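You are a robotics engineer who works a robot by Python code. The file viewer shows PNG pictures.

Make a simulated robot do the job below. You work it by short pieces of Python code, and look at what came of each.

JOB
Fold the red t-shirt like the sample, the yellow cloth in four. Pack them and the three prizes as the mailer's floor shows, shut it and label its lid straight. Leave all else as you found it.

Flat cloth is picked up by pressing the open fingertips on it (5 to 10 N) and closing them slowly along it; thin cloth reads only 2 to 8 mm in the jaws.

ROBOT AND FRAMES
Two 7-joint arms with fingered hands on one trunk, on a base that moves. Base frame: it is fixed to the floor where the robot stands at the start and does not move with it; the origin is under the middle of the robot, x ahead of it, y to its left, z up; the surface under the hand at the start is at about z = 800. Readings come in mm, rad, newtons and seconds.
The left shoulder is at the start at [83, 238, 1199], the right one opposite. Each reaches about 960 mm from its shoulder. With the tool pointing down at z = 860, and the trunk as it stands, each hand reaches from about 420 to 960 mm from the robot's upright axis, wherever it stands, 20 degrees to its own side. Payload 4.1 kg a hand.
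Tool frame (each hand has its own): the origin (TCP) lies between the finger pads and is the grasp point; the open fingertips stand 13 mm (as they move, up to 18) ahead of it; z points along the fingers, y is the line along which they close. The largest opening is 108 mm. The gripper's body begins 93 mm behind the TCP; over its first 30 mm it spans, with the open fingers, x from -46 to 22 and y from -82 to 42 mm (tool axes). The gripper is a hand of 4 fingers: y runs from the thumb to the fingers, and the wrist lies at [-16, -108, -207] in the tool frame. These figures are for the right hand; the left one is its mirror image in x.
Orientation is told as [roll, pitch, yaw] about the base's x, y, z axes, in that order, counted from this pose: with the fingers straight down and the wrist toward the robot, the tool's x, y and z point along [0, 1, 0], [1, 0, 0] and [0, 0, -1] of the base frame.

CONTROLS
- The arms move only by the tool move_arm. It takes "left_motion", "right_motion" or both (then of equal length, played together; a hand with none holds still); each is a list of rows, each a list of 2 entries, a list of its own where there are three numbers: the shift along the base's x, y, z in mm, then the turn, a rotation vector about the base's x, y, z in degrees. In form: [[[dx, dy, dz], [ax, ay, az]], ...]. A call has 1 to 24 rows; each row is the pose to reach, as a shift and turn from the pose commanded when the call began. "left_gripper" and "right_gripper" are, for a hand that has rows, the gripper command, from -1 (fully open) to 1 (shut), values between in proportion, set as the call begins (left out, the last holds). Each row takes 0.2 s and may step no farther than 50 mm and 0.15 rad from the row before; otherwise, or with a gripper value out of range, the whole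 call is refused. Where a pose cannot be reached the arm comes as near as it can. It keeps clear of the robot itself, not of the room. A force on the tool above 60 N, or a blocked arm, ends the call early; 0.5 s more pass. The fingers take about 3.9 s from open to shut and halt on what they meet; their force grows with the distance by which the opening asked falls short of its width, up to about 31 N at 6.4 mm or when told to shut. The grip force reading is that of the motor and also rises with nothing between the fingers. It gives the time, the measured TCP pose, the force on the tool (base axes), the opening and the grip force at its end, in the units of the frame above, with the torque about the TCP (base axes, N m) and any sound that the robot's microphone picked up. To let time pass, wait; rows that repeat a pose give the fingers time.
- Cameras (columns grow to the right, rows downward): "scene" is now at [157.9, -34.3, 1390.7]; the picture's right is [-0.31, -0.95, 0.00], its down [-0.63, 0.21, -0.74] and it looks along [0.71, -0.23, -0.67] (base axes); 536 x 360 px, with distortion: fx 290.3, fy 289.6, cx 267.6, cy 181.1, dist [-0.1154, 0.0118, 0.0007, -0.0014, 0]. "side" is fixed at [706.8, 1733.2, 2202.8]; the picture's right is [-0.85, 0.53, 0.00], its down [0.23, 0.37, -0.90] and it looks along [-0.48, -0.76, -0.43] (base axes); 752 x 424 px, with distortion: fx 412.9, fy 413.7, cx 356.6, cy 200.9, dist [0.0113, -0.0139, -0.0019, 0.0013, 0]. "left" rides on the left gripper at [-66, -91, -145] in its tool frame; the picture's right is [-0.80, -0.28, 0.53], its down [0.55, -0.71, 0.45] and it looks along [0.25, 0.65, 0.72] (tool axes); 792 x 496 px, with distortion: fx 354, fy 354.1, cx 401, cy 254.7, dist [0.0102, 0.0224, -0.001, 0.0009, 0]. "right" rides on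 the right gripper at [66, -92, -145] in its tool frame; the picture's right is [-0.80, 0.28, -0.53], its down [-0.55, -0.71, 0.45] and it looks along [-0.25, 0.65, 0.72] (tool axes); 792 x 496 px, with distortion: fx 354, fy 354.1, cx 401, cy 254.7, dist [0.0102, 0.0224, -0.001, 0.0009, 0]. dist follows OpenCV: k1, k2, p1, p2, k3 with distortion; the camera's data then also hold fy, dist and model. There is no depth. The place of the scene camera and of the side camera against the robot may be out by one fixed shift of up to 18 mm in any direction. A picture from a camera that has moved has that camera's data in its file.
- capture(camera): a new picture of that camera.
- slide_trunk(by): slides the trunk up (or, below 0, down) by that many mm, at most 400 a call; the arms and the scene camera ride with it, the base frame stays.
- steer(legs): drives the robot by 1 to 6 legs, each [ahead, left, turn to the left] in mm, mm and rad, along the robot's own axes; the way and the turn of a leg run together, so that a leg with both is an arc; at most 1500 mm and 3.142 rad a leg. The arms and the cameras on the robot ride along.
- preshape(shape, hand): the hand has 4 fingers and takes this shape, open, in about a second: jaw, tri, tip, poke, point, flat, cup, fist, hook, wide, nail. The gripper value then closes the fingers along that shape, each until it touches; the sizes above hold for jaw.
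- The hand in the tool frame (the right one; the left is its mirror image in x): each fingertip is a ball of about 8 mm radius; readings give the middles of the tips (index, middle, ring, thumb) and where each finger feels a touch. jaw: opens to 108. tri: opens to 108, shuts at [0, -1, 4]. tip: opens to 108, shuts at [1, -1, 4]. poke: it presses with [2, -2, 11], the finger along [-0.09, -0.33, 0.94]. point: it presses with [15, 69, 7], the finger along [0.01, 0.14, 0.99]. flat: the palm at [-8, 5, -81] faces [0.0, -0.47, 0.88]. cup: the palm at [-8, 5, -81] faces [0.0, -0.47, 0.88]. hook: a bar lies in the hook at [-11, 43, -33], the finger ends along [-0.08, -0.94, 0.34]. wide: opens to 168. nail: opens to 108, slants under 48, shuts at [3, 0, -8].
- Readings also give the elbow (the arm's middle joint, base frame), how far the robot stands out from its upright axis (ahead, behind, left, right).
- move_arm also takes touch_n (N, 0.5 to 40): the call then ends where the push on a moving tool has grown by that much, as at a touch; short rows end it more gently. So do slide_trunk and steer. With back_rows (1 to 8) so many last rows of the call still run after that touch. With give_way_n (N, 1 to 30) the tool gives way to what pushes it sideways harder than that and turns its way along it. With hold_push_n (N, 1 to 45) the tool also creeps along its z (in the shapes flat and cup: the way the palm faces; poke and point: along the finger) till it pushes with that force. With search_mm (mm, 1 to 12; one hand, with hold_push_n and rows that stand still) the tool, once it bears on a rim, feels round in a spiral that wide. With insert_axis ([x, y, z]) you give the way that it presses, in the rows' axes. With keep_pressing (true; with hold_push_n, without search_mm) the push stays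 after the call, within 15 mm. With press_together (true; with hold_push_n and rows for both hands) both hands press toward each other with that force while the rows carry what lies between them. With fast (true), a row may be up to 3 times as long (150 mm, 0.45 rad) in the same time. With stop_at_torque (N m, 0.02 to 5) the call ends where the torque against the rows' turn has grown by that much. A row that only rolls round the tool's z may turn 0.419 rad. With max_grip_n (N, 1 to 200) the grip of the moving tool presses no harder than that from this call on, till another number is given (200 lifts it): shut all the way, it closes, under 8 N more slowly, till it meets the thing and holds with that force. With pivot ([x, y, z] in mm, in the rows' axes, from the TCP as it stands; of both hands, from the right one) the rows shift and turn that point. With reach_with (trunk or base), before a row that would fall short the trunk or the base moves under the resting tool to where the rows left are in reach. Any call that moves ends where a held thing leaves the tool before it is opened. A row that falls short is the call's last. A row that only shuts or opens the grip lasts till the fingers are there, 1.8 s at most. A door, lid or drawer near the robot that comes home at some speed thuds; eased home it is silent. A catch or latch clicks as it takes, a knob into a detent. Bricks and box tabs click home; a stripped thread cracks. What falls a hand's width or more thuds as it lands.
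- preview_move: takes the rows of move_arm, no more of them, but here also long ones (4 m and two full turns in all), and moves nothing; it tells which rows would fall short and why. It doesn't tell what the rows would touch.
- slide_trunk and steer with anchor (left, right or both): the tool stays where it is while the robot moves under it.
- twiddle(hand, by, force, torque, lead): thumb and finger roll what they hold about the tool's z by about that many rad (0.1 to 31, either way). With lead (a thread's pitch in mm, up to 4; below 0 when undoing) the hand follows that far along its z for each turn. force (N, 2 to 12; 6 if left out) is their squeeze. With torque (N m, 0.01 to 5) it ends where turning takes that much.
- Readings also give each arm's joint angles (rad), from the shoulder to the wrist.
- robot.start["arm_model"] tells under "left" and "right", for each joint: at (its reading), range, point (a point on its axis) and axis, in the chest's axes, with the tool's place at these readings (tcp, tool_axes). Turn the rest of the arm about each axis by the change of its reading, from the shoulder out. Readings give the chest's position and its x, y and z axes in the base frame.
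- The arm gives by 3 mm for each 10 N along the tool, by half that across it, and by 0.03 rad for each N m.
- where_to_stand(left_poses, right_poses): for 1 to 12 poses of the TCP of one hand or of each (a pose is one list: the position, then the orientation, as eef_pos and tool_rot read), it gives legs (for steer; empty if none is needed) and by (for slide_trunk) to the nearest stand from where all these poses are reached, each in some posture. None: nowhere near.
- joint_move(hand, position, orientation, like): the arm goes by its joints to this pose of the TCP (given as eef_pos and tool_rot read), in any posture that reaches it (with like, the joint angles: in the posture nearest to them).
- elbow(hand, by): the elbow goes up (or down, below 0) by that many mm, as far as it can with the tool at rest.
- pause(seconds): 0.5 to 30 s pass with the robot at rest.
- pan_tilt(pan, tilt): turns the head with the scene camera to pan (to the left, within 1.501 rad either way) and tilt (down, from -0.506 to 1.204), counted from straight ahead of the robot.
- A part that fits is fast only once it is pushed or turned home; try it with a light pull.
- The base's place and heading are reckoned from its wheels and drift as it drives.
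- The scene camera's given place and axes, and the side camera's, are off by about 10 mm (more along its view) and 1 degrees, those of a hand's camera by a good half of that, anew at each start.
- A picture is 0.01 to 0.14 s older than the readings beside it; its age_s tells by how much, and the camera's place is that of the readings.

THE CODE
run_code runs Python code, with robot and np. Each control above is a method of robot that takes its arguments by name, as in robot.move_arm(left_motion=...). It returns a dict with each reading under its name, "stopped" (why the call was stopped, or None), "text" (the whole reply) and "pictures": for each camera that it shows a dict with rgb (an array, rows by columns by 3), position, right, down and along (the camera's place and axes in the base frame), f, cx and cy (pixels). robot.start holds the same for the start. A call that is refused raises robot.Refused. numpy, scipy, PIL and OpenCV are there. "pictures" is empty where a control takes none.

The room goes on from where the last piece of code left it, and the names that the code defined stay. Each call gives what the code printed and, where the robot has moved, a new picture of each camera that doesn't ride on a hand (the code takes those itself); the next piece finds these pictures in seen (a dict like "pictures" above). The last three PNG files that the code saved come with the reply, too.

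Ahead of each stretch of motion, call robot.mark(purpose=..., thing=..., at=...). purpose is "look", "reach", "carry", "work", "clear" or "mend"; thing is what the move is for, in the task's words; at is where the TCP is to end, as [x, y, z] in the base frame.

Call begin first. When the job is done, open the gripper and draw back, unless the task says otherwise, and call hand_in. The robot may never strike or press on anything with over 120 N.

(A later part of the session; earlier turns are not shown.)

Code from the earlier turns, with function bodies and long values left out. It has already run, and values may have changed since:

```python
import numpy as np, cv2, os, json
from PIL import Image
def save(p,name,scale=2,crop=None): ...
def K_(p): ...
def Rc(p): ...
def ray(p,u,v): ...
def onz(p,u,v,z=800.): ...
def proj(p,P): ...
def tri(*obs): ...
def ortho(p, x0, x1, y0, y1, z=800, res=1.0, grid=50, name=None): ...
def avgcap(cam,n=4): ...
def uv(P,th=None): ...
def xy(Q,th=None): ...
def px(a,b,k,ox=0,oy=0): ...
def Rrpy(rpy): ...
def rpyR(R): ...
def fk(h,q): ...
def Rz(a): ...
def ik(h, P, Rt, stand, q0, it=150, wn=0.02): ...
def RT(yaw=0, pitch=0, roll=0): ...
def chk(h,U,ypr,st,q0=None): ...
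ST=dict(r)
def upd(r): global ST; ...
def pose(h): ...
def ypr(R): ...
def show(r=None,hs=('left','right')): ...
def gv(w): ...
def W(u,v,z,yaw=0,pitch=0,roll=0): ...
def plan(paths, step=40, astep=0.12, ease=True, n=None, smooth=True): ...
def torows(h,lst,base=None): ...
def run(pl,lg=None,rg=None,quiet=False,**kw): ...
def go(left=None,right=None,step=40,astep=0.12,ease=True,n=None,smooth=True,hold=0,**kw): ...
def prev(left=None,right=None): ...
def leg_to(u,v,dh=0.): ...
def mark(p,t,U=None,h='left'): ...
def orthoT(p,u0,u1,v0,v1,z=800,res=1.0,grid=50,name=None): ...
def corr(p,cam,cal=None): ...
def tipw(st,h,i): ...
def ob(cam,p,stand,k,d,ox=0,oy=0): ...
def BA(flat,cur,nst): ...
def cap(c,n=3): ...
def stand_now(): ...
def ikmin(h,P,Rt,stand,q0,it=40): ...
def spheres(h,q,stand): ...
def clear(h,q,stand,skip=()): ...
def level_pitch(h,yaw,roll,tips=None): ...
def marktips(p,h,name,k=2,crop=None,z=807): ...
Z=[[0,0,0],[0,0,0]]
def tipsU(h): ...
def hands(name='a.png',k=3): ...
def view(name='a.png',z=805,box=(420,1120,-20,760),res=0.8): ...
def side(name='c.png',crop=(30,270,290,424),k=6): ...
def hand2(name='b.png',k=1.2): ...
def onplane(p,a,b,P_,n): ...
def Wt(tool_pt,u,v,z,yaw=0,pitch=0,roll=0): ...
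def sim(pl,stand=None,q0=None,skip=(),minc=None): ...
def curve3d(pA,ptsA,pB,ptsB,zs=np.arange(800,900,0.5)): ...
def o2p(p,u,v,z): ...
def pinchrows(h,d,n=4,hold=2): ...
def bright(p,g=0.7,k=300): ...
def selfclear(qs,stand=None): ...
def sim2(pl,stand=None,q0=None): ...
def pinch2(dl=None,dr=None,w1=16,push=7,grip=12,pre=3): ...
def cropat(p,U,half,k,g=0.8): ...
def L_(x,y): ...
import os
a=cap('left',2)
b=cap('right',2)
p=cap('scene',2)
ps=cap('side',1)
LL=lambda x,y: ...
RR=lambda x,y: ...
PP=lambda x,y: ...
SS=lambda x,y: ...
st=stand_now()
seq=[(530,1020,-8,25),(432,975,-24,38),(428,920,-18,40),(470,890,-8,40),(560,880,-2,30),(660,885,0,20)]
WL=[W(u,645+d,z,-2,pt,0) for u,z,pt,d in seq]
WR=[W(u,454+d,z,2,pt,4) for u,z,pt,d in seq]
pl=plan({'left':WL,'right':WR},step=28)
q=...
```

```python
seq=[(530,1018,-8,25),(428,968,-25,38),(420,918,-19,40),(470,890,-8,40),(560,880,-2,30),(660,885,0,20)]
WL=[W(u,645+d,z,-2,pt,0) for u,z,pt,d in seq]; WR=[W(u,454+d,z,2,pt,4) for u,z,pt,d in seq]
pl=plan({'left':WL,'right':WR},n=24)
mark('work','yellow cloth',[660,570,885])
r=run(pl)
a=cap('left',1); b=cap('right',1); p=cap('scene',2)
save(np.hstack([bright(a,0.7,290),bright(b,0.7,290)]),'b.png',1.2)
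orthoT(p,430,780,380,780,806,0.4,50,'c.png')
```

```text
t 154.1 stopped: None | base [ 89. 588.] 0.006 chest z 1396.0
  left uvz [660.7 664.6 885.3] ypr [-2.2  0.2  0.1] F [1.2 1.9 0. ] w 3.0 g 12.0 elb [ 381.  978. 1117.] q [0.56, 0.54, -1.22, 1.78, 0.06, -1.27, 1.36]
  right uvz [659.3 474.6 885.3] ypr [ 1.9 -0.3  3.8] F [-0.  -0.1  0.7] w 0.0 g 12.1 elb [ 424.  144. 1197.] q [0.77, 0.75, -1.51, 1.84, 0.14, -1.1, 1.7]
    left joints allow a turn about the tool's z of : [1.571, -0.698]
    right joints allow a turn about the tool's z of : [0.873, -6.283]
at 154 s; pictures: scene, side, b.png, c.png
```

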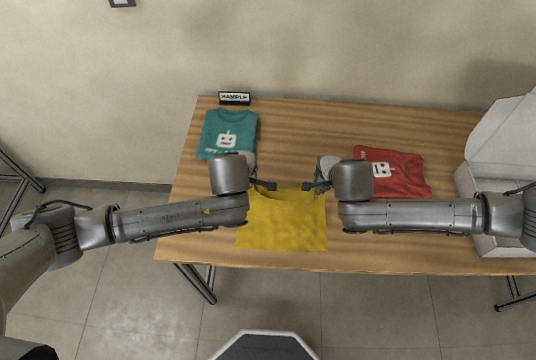

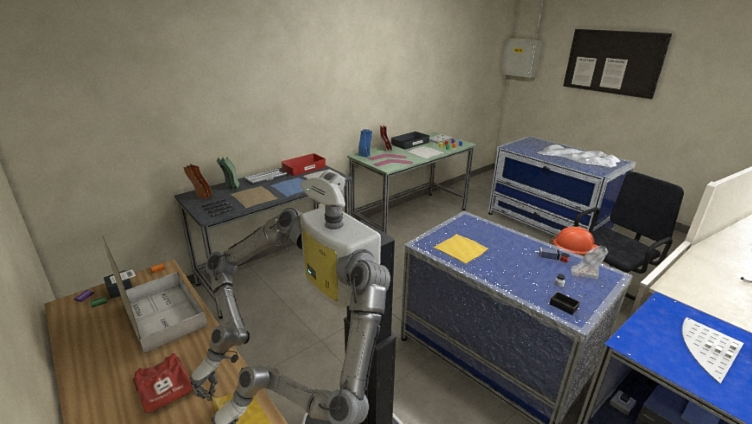

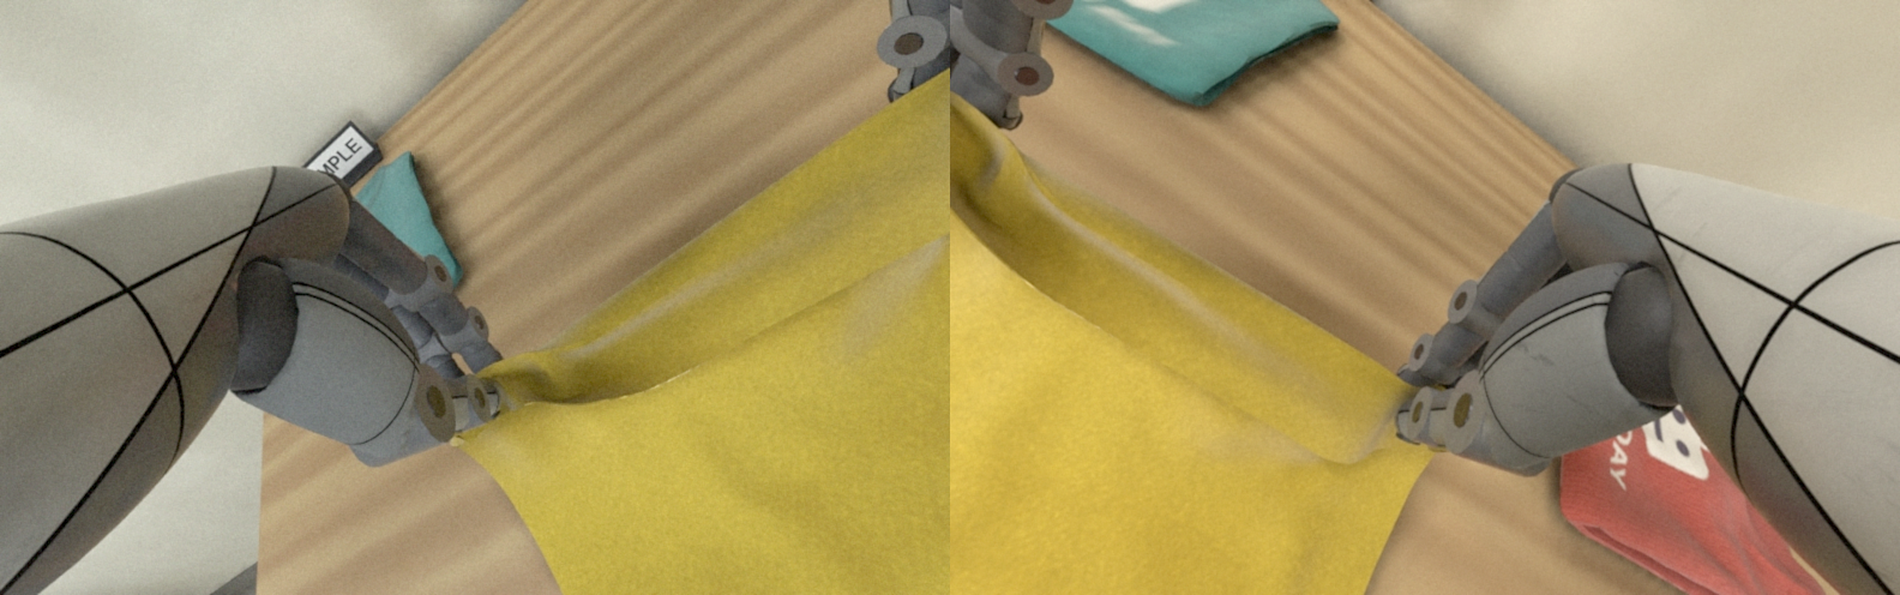

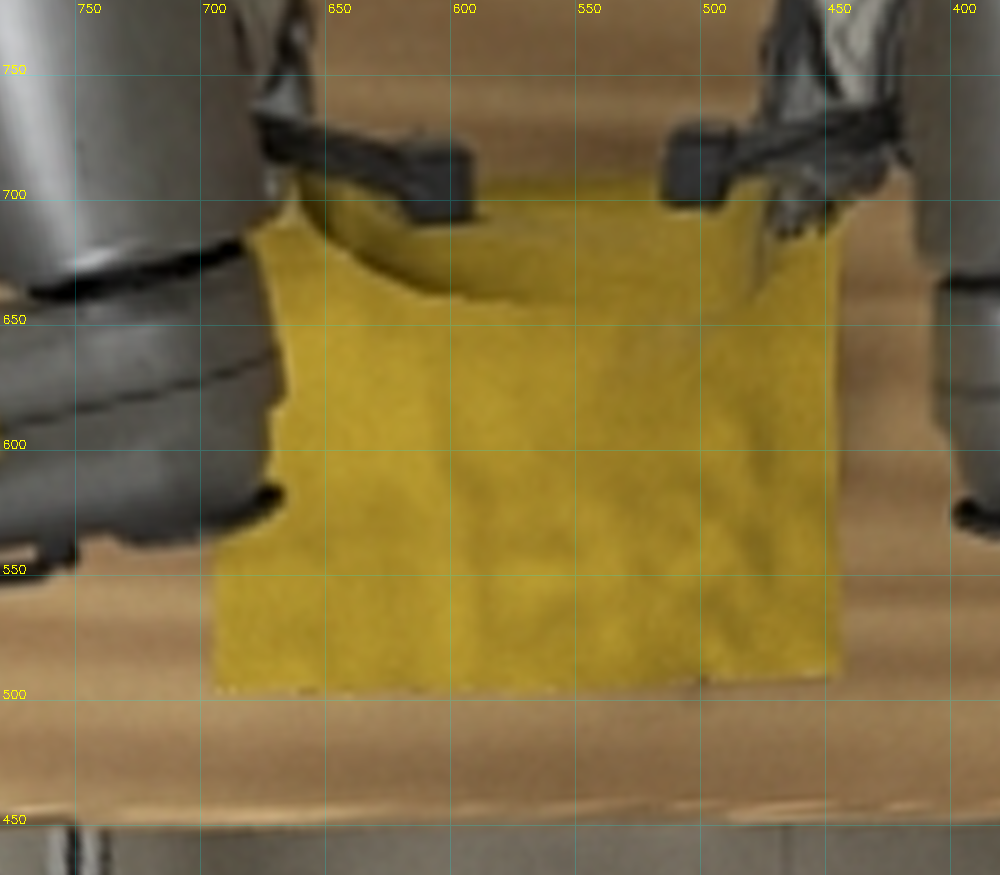

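```python
seq=[(630,885,0),(594,868,0),(562,836,1)]
WL=[W(u-3,664.5,z,-2,pt,0) for u,z,pt in seq]; WR=[W(u+3,474.5,z,2,pt,1) for u,z,pt in seq]
pl=plan({'left':WL,'right':WR},step=16)
sim(pl); sim2(pl)
mark('work','yellow cloth',[562,570,836])
r=run(pl)
a=cap('left',2); b=cap('right',2); p=cap('scene',2)
save(np.hstack([bright(a,0.8,290),bright(b,0.8,290)]),'b.png',1.2)
save(np.hstack([bright(a,0.8,290)[270:496,330:630],bright(b,0.8,290)[270:496,170:470]]),'a.png',3)
orthoT(p,430,780,380,780,806,0.4,50,'c.png')
```

```text
left rows 9 maxerr 0 q [0.37, 0.54, -1.31, 1.85, -0.18, -1.28, 1.47] elb [ 310.  990. 1082.] {}
right rows 9 maxerr 0 q [0.57, 0.71, -1.57, 1.89, -0.12, -1.21, 1.76] elb [ 371.  141. 1146.] {}
self (19, 'cam', 'cam', 2)
t 157.4 stopped: None | base [ 89. 588.] 0.006 chest z 1395.5
  left uvz [557.7 665.2 835.8] ypr [-2.2  0.7  0.1] F [ 1.8 -0.8  0.6] w 3.0 g 12.1 elb [ 311.  992. 1083.] q [0.38, 0.55, -1.32, 1.86, -0.18, -1.29, 1.47]
  right uvz [564.9 473.6 835.9] ypr [1.8 1.2 1. ] F [ 1.7 -0.8  2.1] w 0.0 g 12.0 elb [ 377.  140. 1152.] q [0.61, 0.72, -1.61, 1.9, -0.12, -1.22, 1.79]
    left joints allow a turn about the tool's z of : [6.283, -0.698]
    right joints allow a turn about the tool's z of : [0.873, -6.283]
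at 157 s; pictures: scene, side, b.png, a.png, c.png
```

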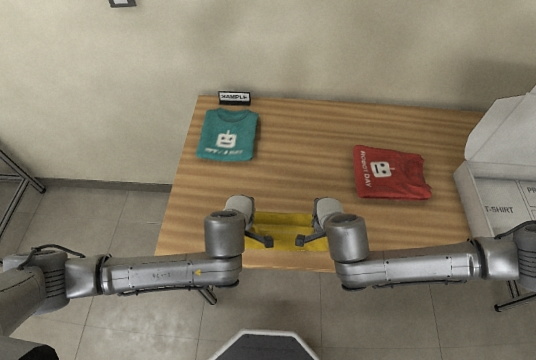

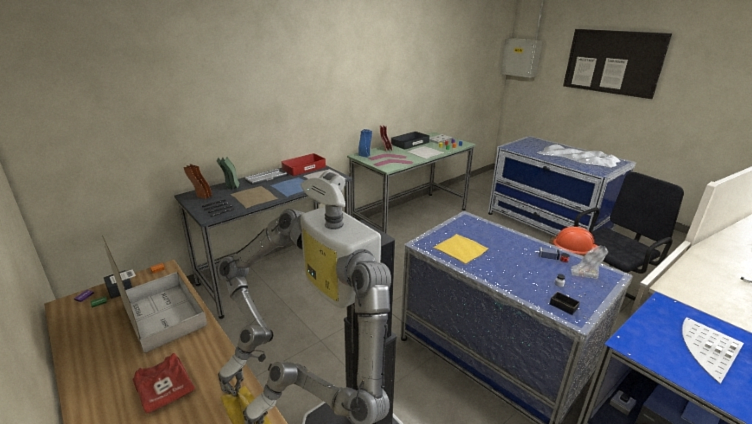

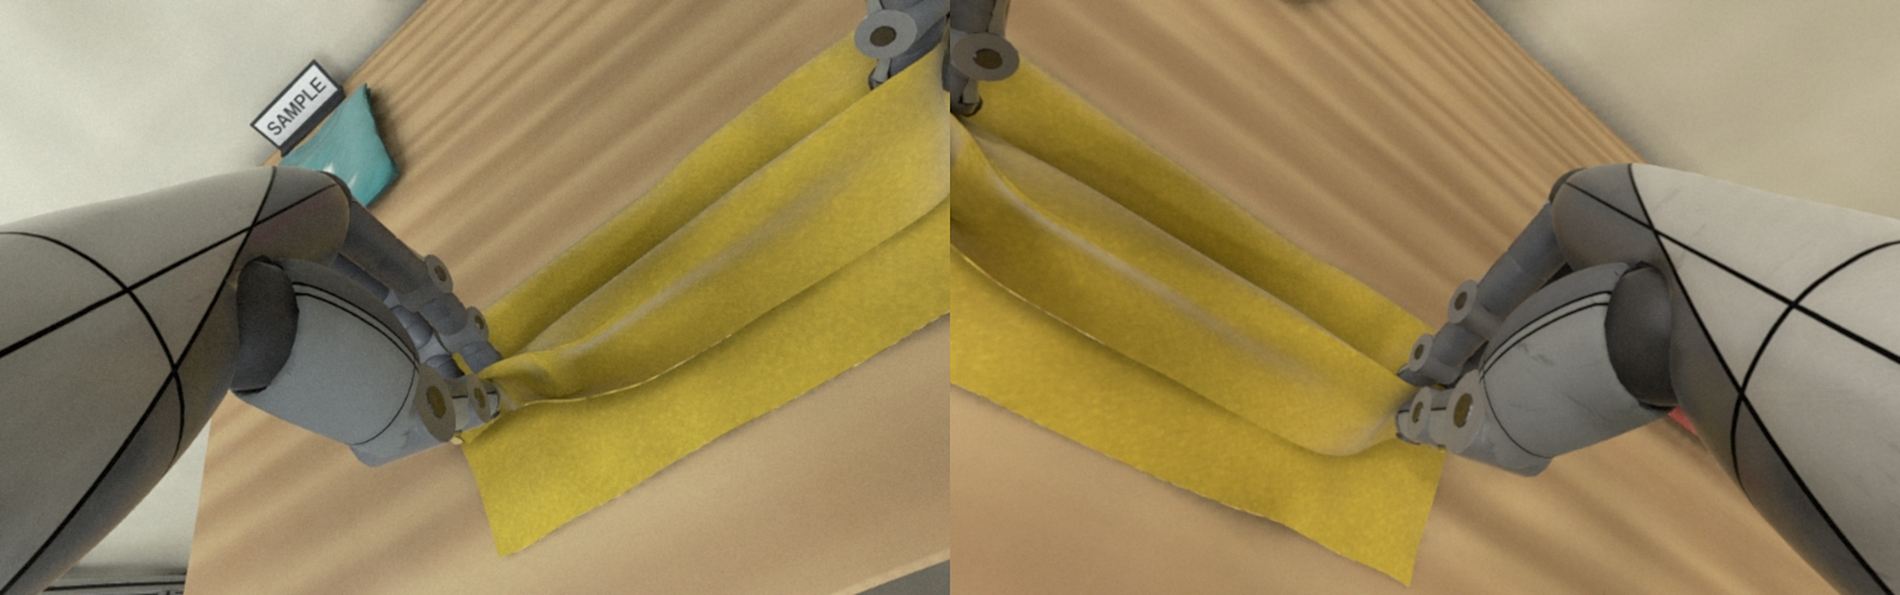

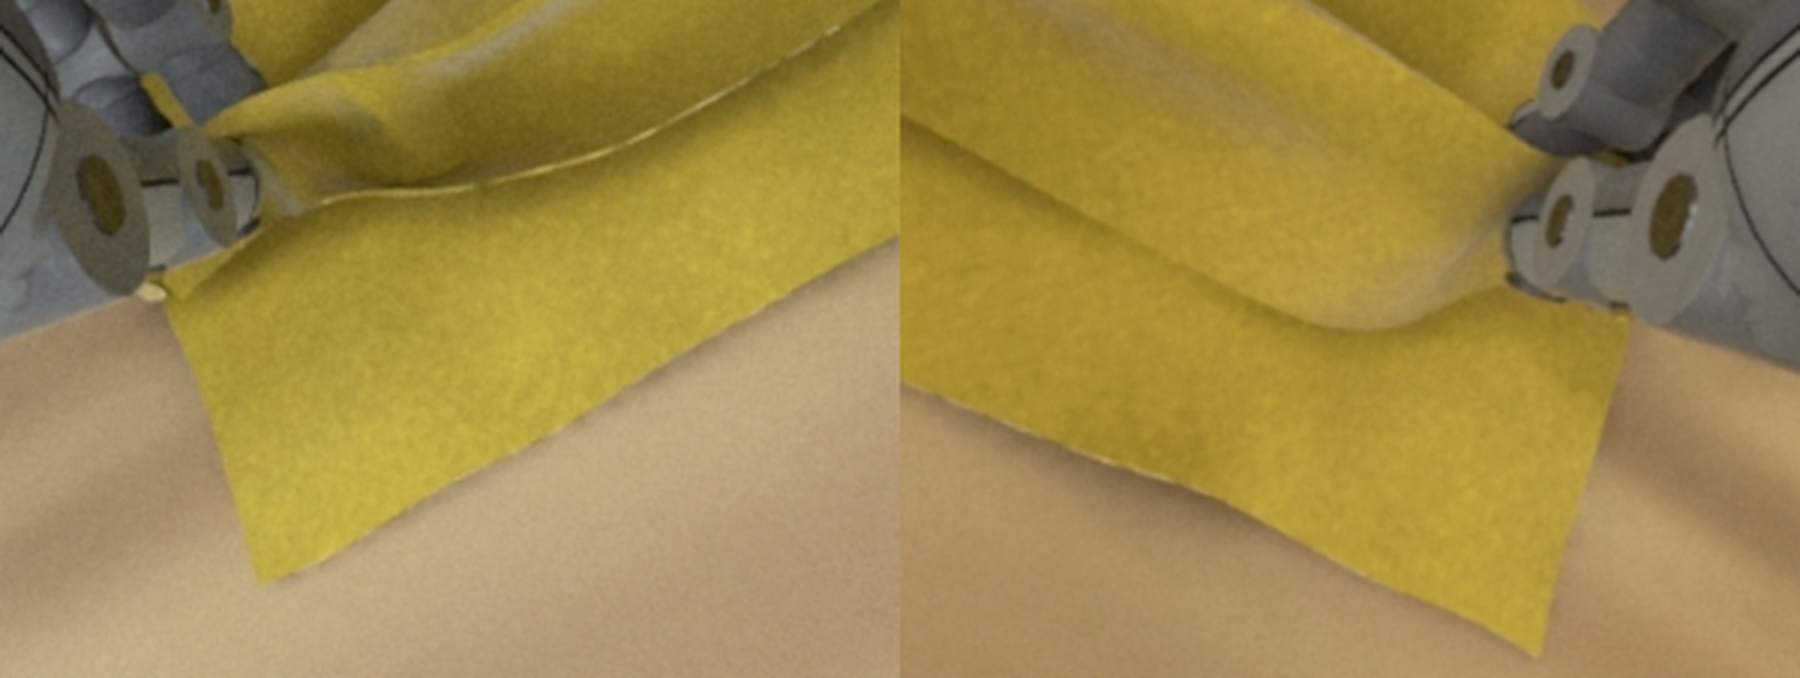

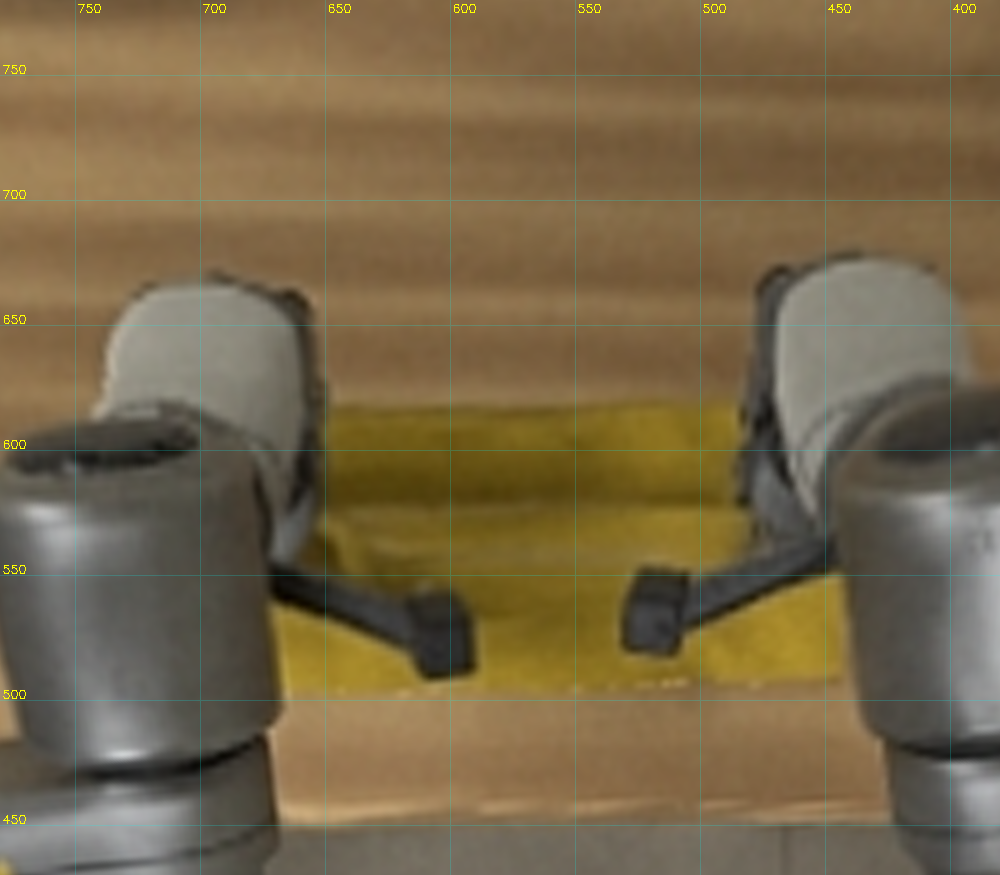

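```python
mark('work','yellow cloth',[561,570,818])
r=go(left=[W(559,665,818.5,-2,1,0)],right=[W(566,473.5,818.5,2,1,0)],n=3)
r=upd(robot.move_arm(left_motion=[Z]+pinchrows('left',-16,4,0),right_motion=[Z]+pinchrows('right',-16,4,0),left_gripper=gv(34),right_gripper=gv(34),hold_push_n=3)); show(r,['left','right'])
print(tipsU('left'),tipsU('right'))
a=cap('left',2); b=cap('right',2)
save(np.hstack([bright(a,0.8,290),bright(b,0.8,290)]),'b.png',1.2)
save(np.hstack([bright(a,0.8,290)[250:496,330:630],bright(b,0.8,290)[250:496,170:470]]),'a.png',3)
```

```text
t 158.5 stopped: None | base [ 89. 588.] 0.006 chest z 1395.7
  left uvz [559.7 664.2 818.6] ypr [-1.7  1.2 -0.3] F [ 2.4 -1.   1.6] w 3.0 g 12.4 elb [ 305.  987. 1078.] q [0.36, 0.53, -1.32, 1.8, -0.21, -1.24, 1.49]
  right uvz [566.5 473.5 818.1] ypr [1.9 1.  0. ] F [ 0.9 -0.6  1. ] w 0.0 g 12.1 elb [ 378.  149. 1147.] q [0.61, 0.7, -1.63, 1.84, -0.12, -1.2, 1.81]
    left joints allow a turn about the tool's z of : [6.283, -0.698]
    right joints allow a turn about the tool's z of : [0.873, -6.283]
t 160.7 stopped: None | base [ 89. 588.] 0.006 chest z 1395.7
  left uvz [543.4 665.4 816.5] ypr [-1.7  1.2 -0.3] F [1.2 0.7 1.6] w 33.2 g 0.1 elb [ 294.  990. 1075.] q [0.33, 0.54, -1.33, 1.82, -0.24, -1.25, 1.5]
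  right uvz [550.2 472.5 815.3] ypr [1.9 1.1 0. ] F [1.7 0.2 0.5] w 35.9 g 0.0 elb [ 368.  145. 1142.] q [0.58, 0.7, -1.63, 1.86, -0.16, -1.22, 1.81]
    left joints allow a turn about the tool's z of : [6.283, -0.698]
    right joints allow a turn about the tool's z of : [0.873, -6.283]
[[568.4, 655.6, 813.9], [569.0, 674.2, 813.3], [568.7, 693.2, 817.1], [519.4, 668.0, 813.4]] [[575.0, 482.5, 811.6], [575.5, 463.2, 812.2], [575.9, 446.3, 815.0], [524.3, 469.7, 811.0]]
at 161 s; pictures: scene, side, b.png, a.png
```

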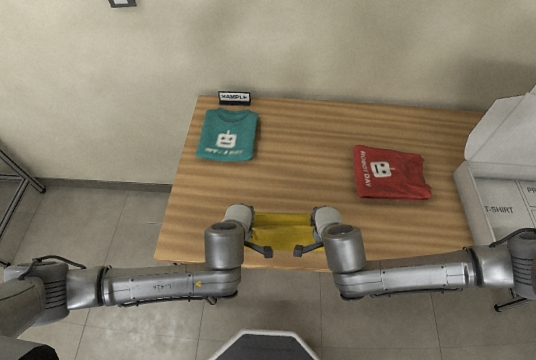

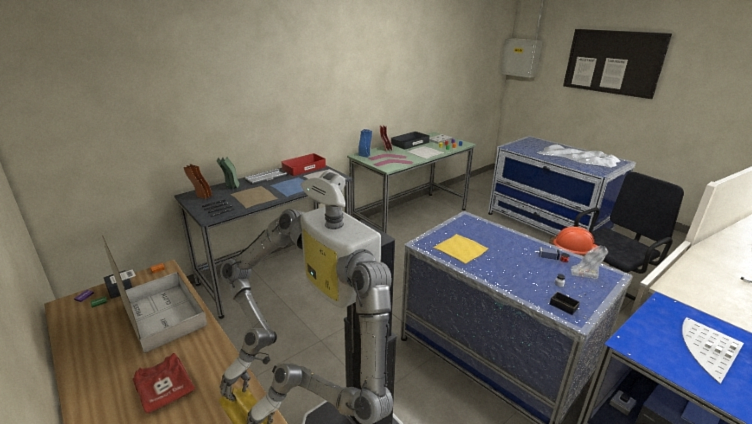

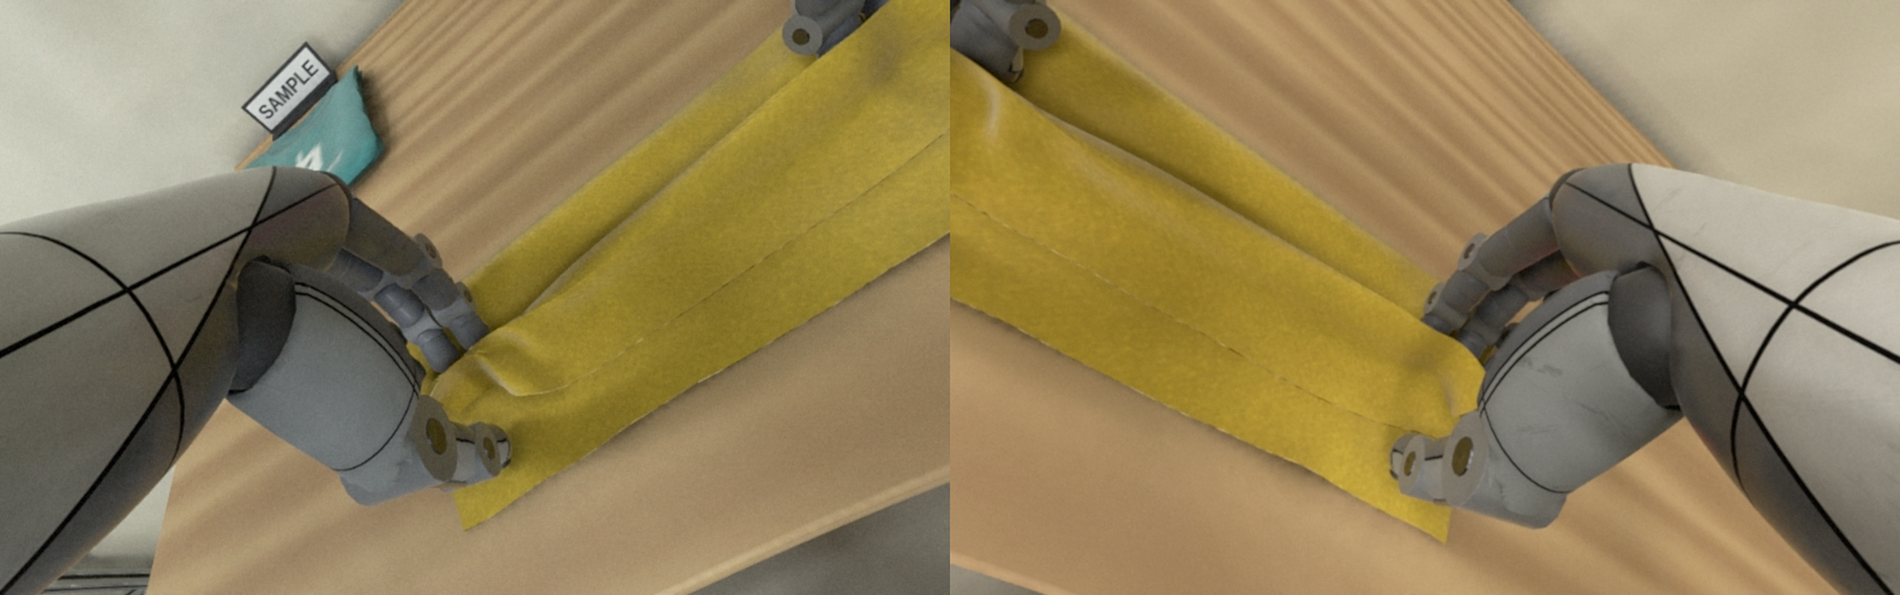

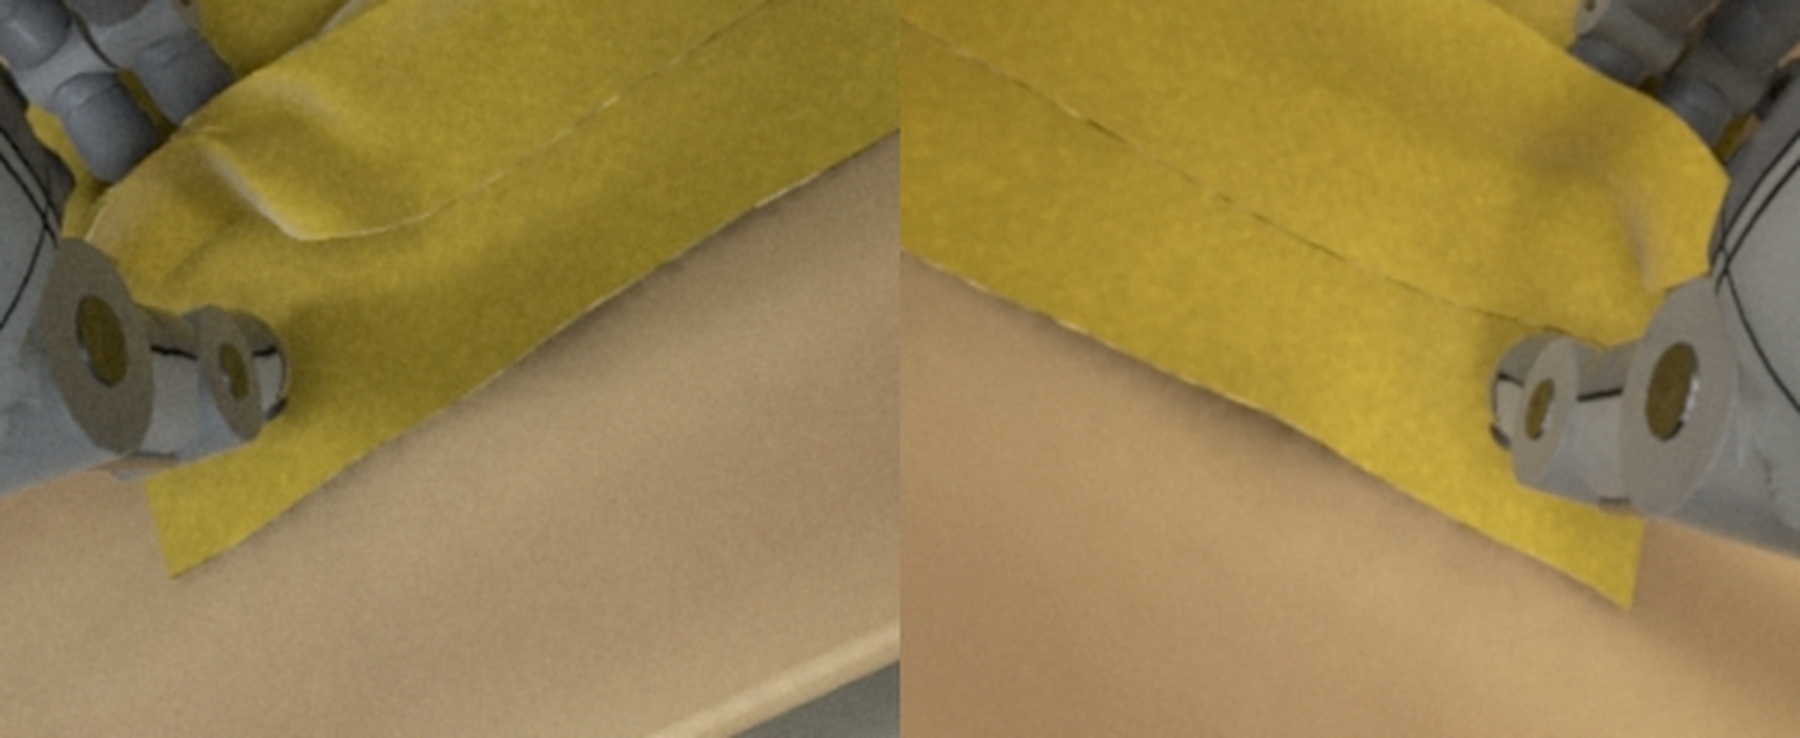

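```python
def both(name,u0=470,u1=660,v0=420,v1=720,z=807,res=0.3):
    a=cap('left',2); b=cap('right',2)
    orthoT(a,u0,u1,v0,v1,z,res,25,'t1.png'); orthoT(b,u0,u1,v0,v1,z,res,25,'t2.png')
    im=np.vstack([np.array(Image.open('t1.png')),np.array(Image.open('t2.png'))]); Image.fromarray(im).save(name)
    os.remove('t1.png'); os.remove('t2.png'); return a,b
both('a.png')
mark('work','yellow cloth',[524,570,821])
r=go(left=[W(539,665,820.5,-2,1,0),W(519,665,821,-2,1,0)],right=[W(546,473,820.5,2,1,0),W(526,473,821,2,1,0)],n=4)
a,b=both('c.png')
save(np.hstack([bright(a,0.8,290),bright(b,0.8,290)]),'b.png',1.2)
```

```text
t 161.8 stopped: None | base [ 89. 588.] 0.006 chest z 1395.7
  left uvz [518.6 664.4 820.9] ypr [-2.2  1.2  0.2] F [1.  0.7 1.3] w 33.2 g 0.1 elb [ 280.  993. 1071.] q [0.3, 0.54, -1.34, 1.87, -0.28, -1.3, 1.49]
  right uvz [526.1 473.6 821. ] ypr [2.3 1.1 0. ] F [ 1.1 -0.3  0.3] w 36.1 g 0.0 elb [ 357.  140. 1137.] q [0.55, 0.71, -1.64, 1.92, -0.2, -1.26, 1.81]
    left joints allow a turn about the tool's z of : [6.283, -0.698]
    right joints allow a turn about the tool's z of : [0.873, -6.283]
at 162 s; pictures: scene, side, a.png, c.png, b.png
```

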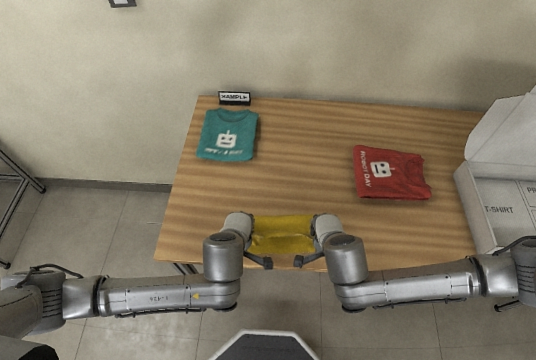

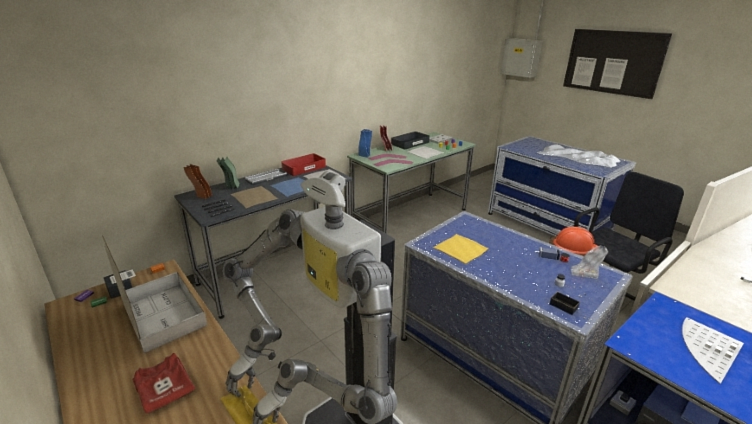

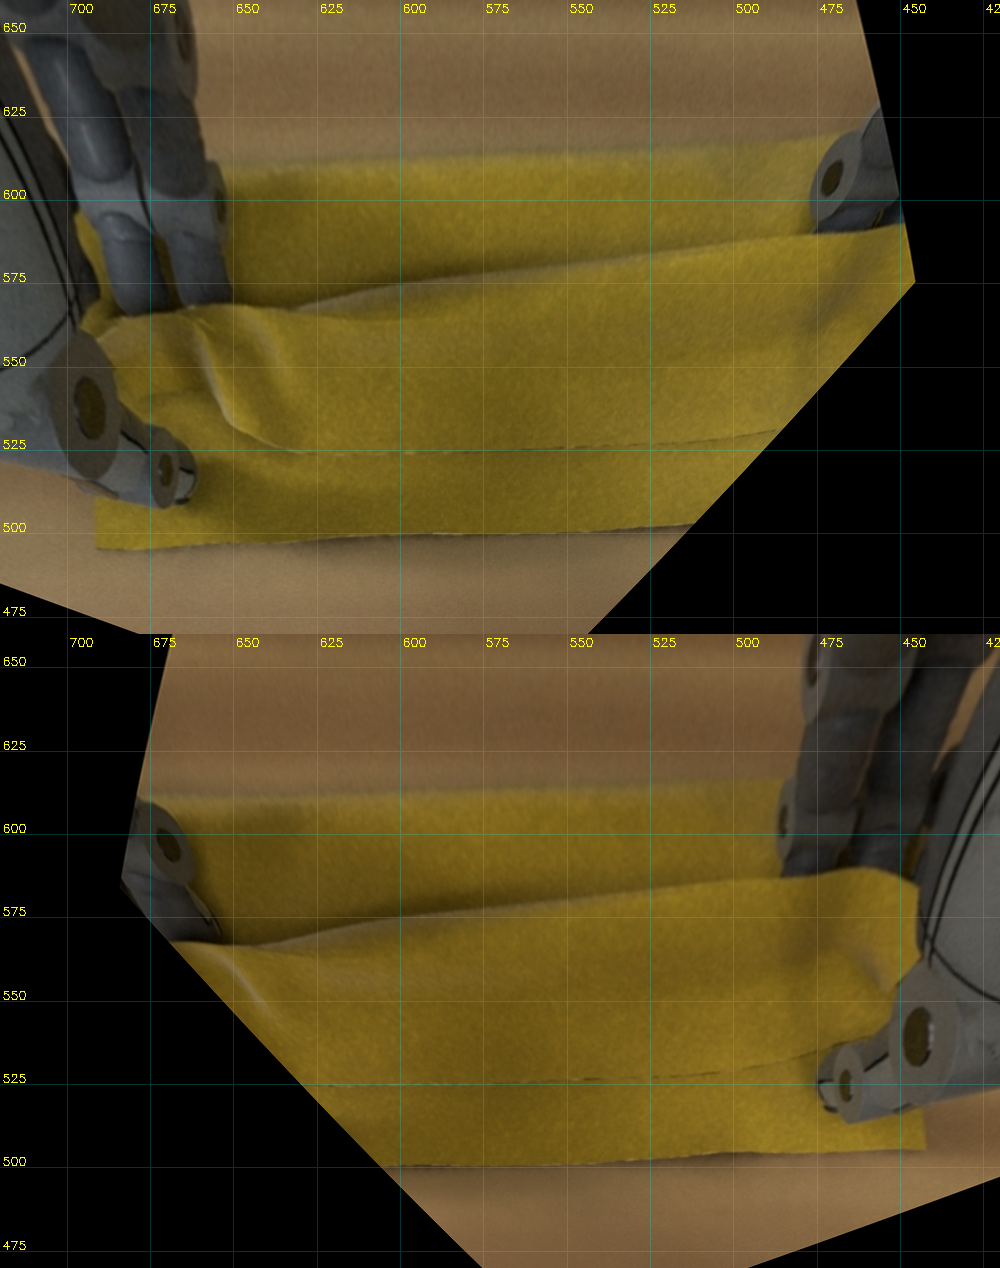

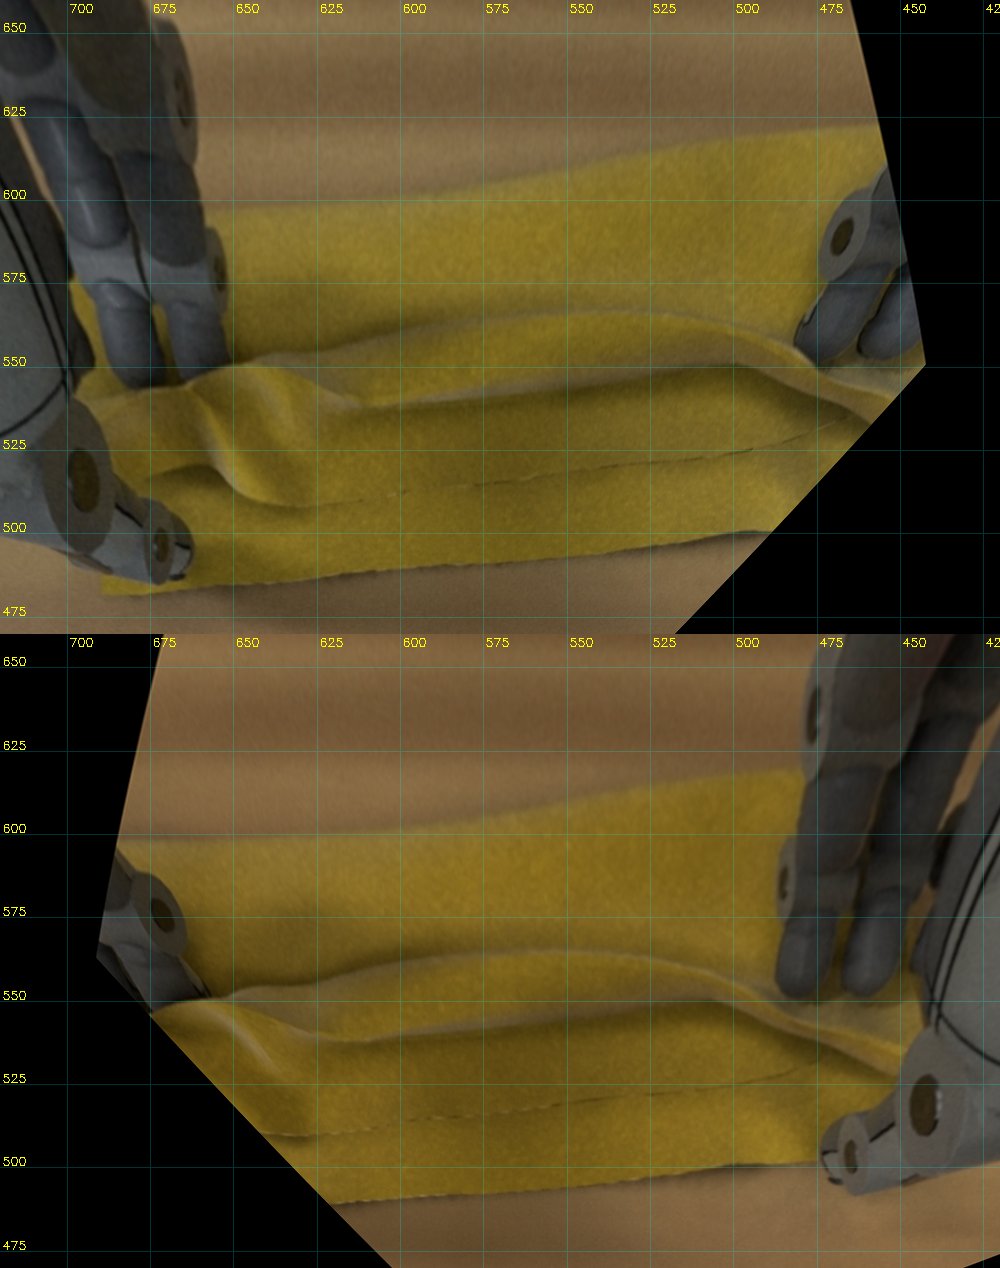

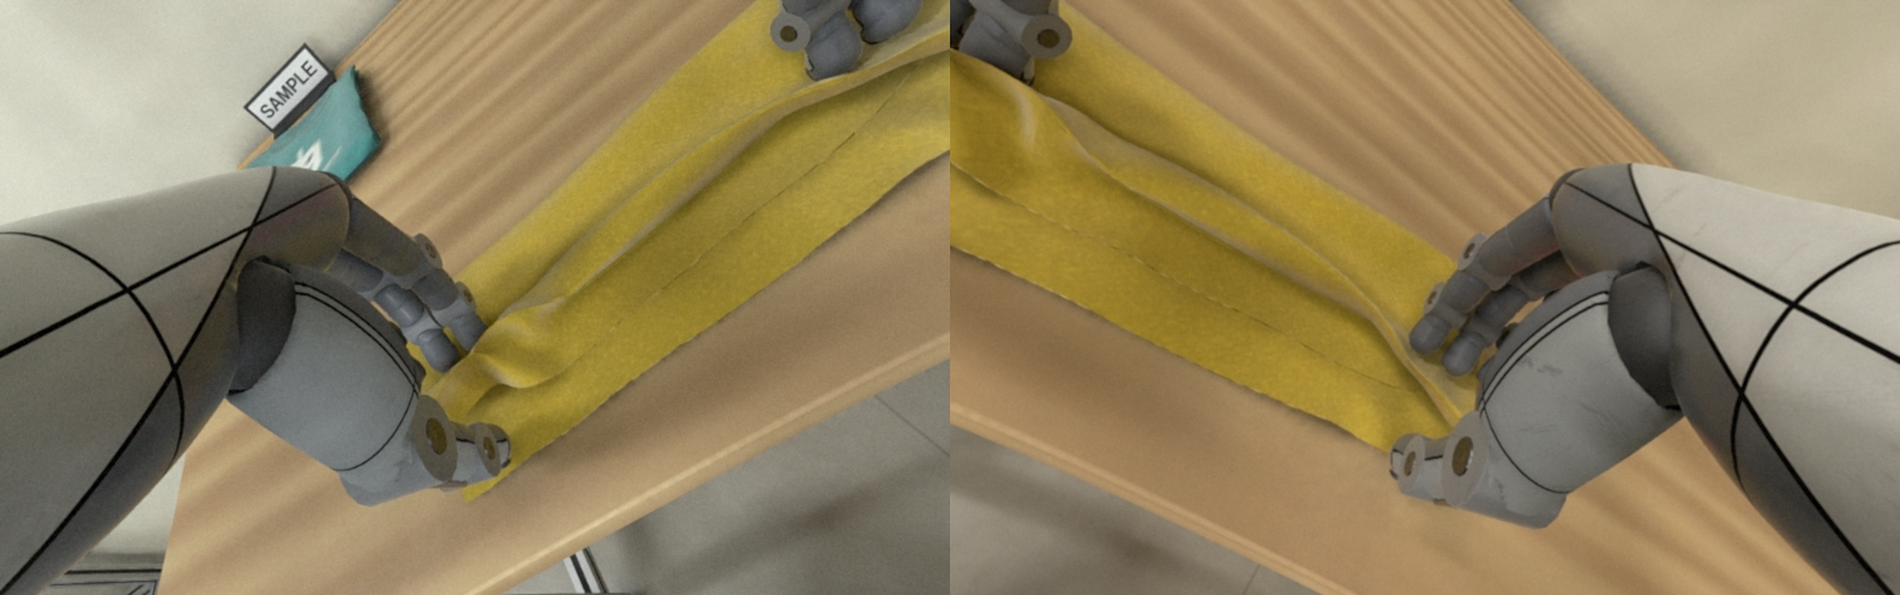

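```python
mark('mend','yellow cloth',[534,570,842])
pl=plan({'left':[W(524,665,818,-2,1,0),W(533,665,818,-2,1,0)],'right':[W(530,472,817.5,2,1,0),W(539,472,817.5,2,1,0)]},n=4,ease=False)
pl={h:l+[l[-1]]*3 for h,l in pl.items()}
r=run(pl,lg=1,rg=1,max_grip_n=12)
r=upd(robot.move_arm(left_motion=[Z],right_motion=[Z],left_gripper=1,right_gripper=1,max_grip_n=12)); show(r,['left','right'])
r=go(left=[W(530,665,840,-2,1,0)],right=[W(538,472,840,2,1,0)],n=4)
a,b=both('c.png',450,640)
save(np.hstack([bright(a,0.8,290),bright(b,0.8,290)]),'b.png',1.2)
```

```text
t 164.0 stopped: None | base [ 89. 588.] 0.006 chest z 1395.5
  left uvz [533.7 665.3 818.3] ypr [-1.7  1.1  0.2] F [1.3 1.8 3.1] w 0.0 g 8.9 elb [ 290.  991. 1073.] q [0.32, 0.54, -1.34, 1.84, -0.25, -1.28, 1.5]
  right uvz [539.  472.3 817.7] ypr [1.9 1.  0.1] F [0.7 0.2 1. ] w 0.0 g 0.4 elb [ 364.  142. 1141.] q [0.57, 0.7, -1.64, 1.89, -0.17, -1.24, 1.82]
    left_mean force : [0.9, 1.7, 2.49]
    right_mean force : [0.87, -0.06, 0.65]
    left joints allow a turn about the tool's z of : [6.283, -0.698]
    right joints allow a turn about the tool's z of : [0.873, -6.283]
t 164.7 stopped: None | base [ 89. 588.] 0.006 chest z 1395.5
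  left uvz [533.7 665.4 818.1] ypr [-1.7  1.1  0.2] F [1.2 1.7 2.9] w 0.0 g 11.9 elb [ 290.  991. 1073.] q [0.32, 0.54, -1.34, 1.84, -0.25, -1.28, 1.5]
  right uvz [539.  472.2 817.7] ypr [1.9 1.  0. ] F [0.7 0.2 1.1] w 0.0 g 11.9 elb [ 364.  142. 1141.] q [0.57, 0.7, -1.64, 1.89, -0.17, -1.24, 1.82]
    left_mean force : [1.04, 1.84, 2.98]
    right_mean force : [0.63, 0.08, 1.16]
    left joints allow a turn about the tool's z of : [6.283, -0.698]
    right joints allow a turn about the tool's z of : [0.873, -6.283]
t 166.1 stopped: None | base [ 89. 588.] 0.006 chest z 1395.5
  left uvz [529.2 665.5 839.8] ypr [-2.1  1.  -0.3] F [ 1.5 -0.1 -0.4] w 0.0 g 11.6 elb [ 289.  998. 1077.] q [0.32, 0.56, -1.32, 1.92, -0.23, -1.32, 1.47]
  right uvz [538.2 471.4 839.6] ypr [1.9 1.  0. ] F [ 1.1 -1.8  1.4] w 0.0 g 12.1 elb [ 366.  136. 1148.] q [0.58, 0.73, -1.62, 1.96, -0.15, -1.29, 1.79]
    left joints allow a turn about the tool's z of : [5.236, -0.698]
    right joints allow a turn about the tool's z of : [0.873, -6.283]
at 166 s; pictures: scene, side, c.png, b.png
```

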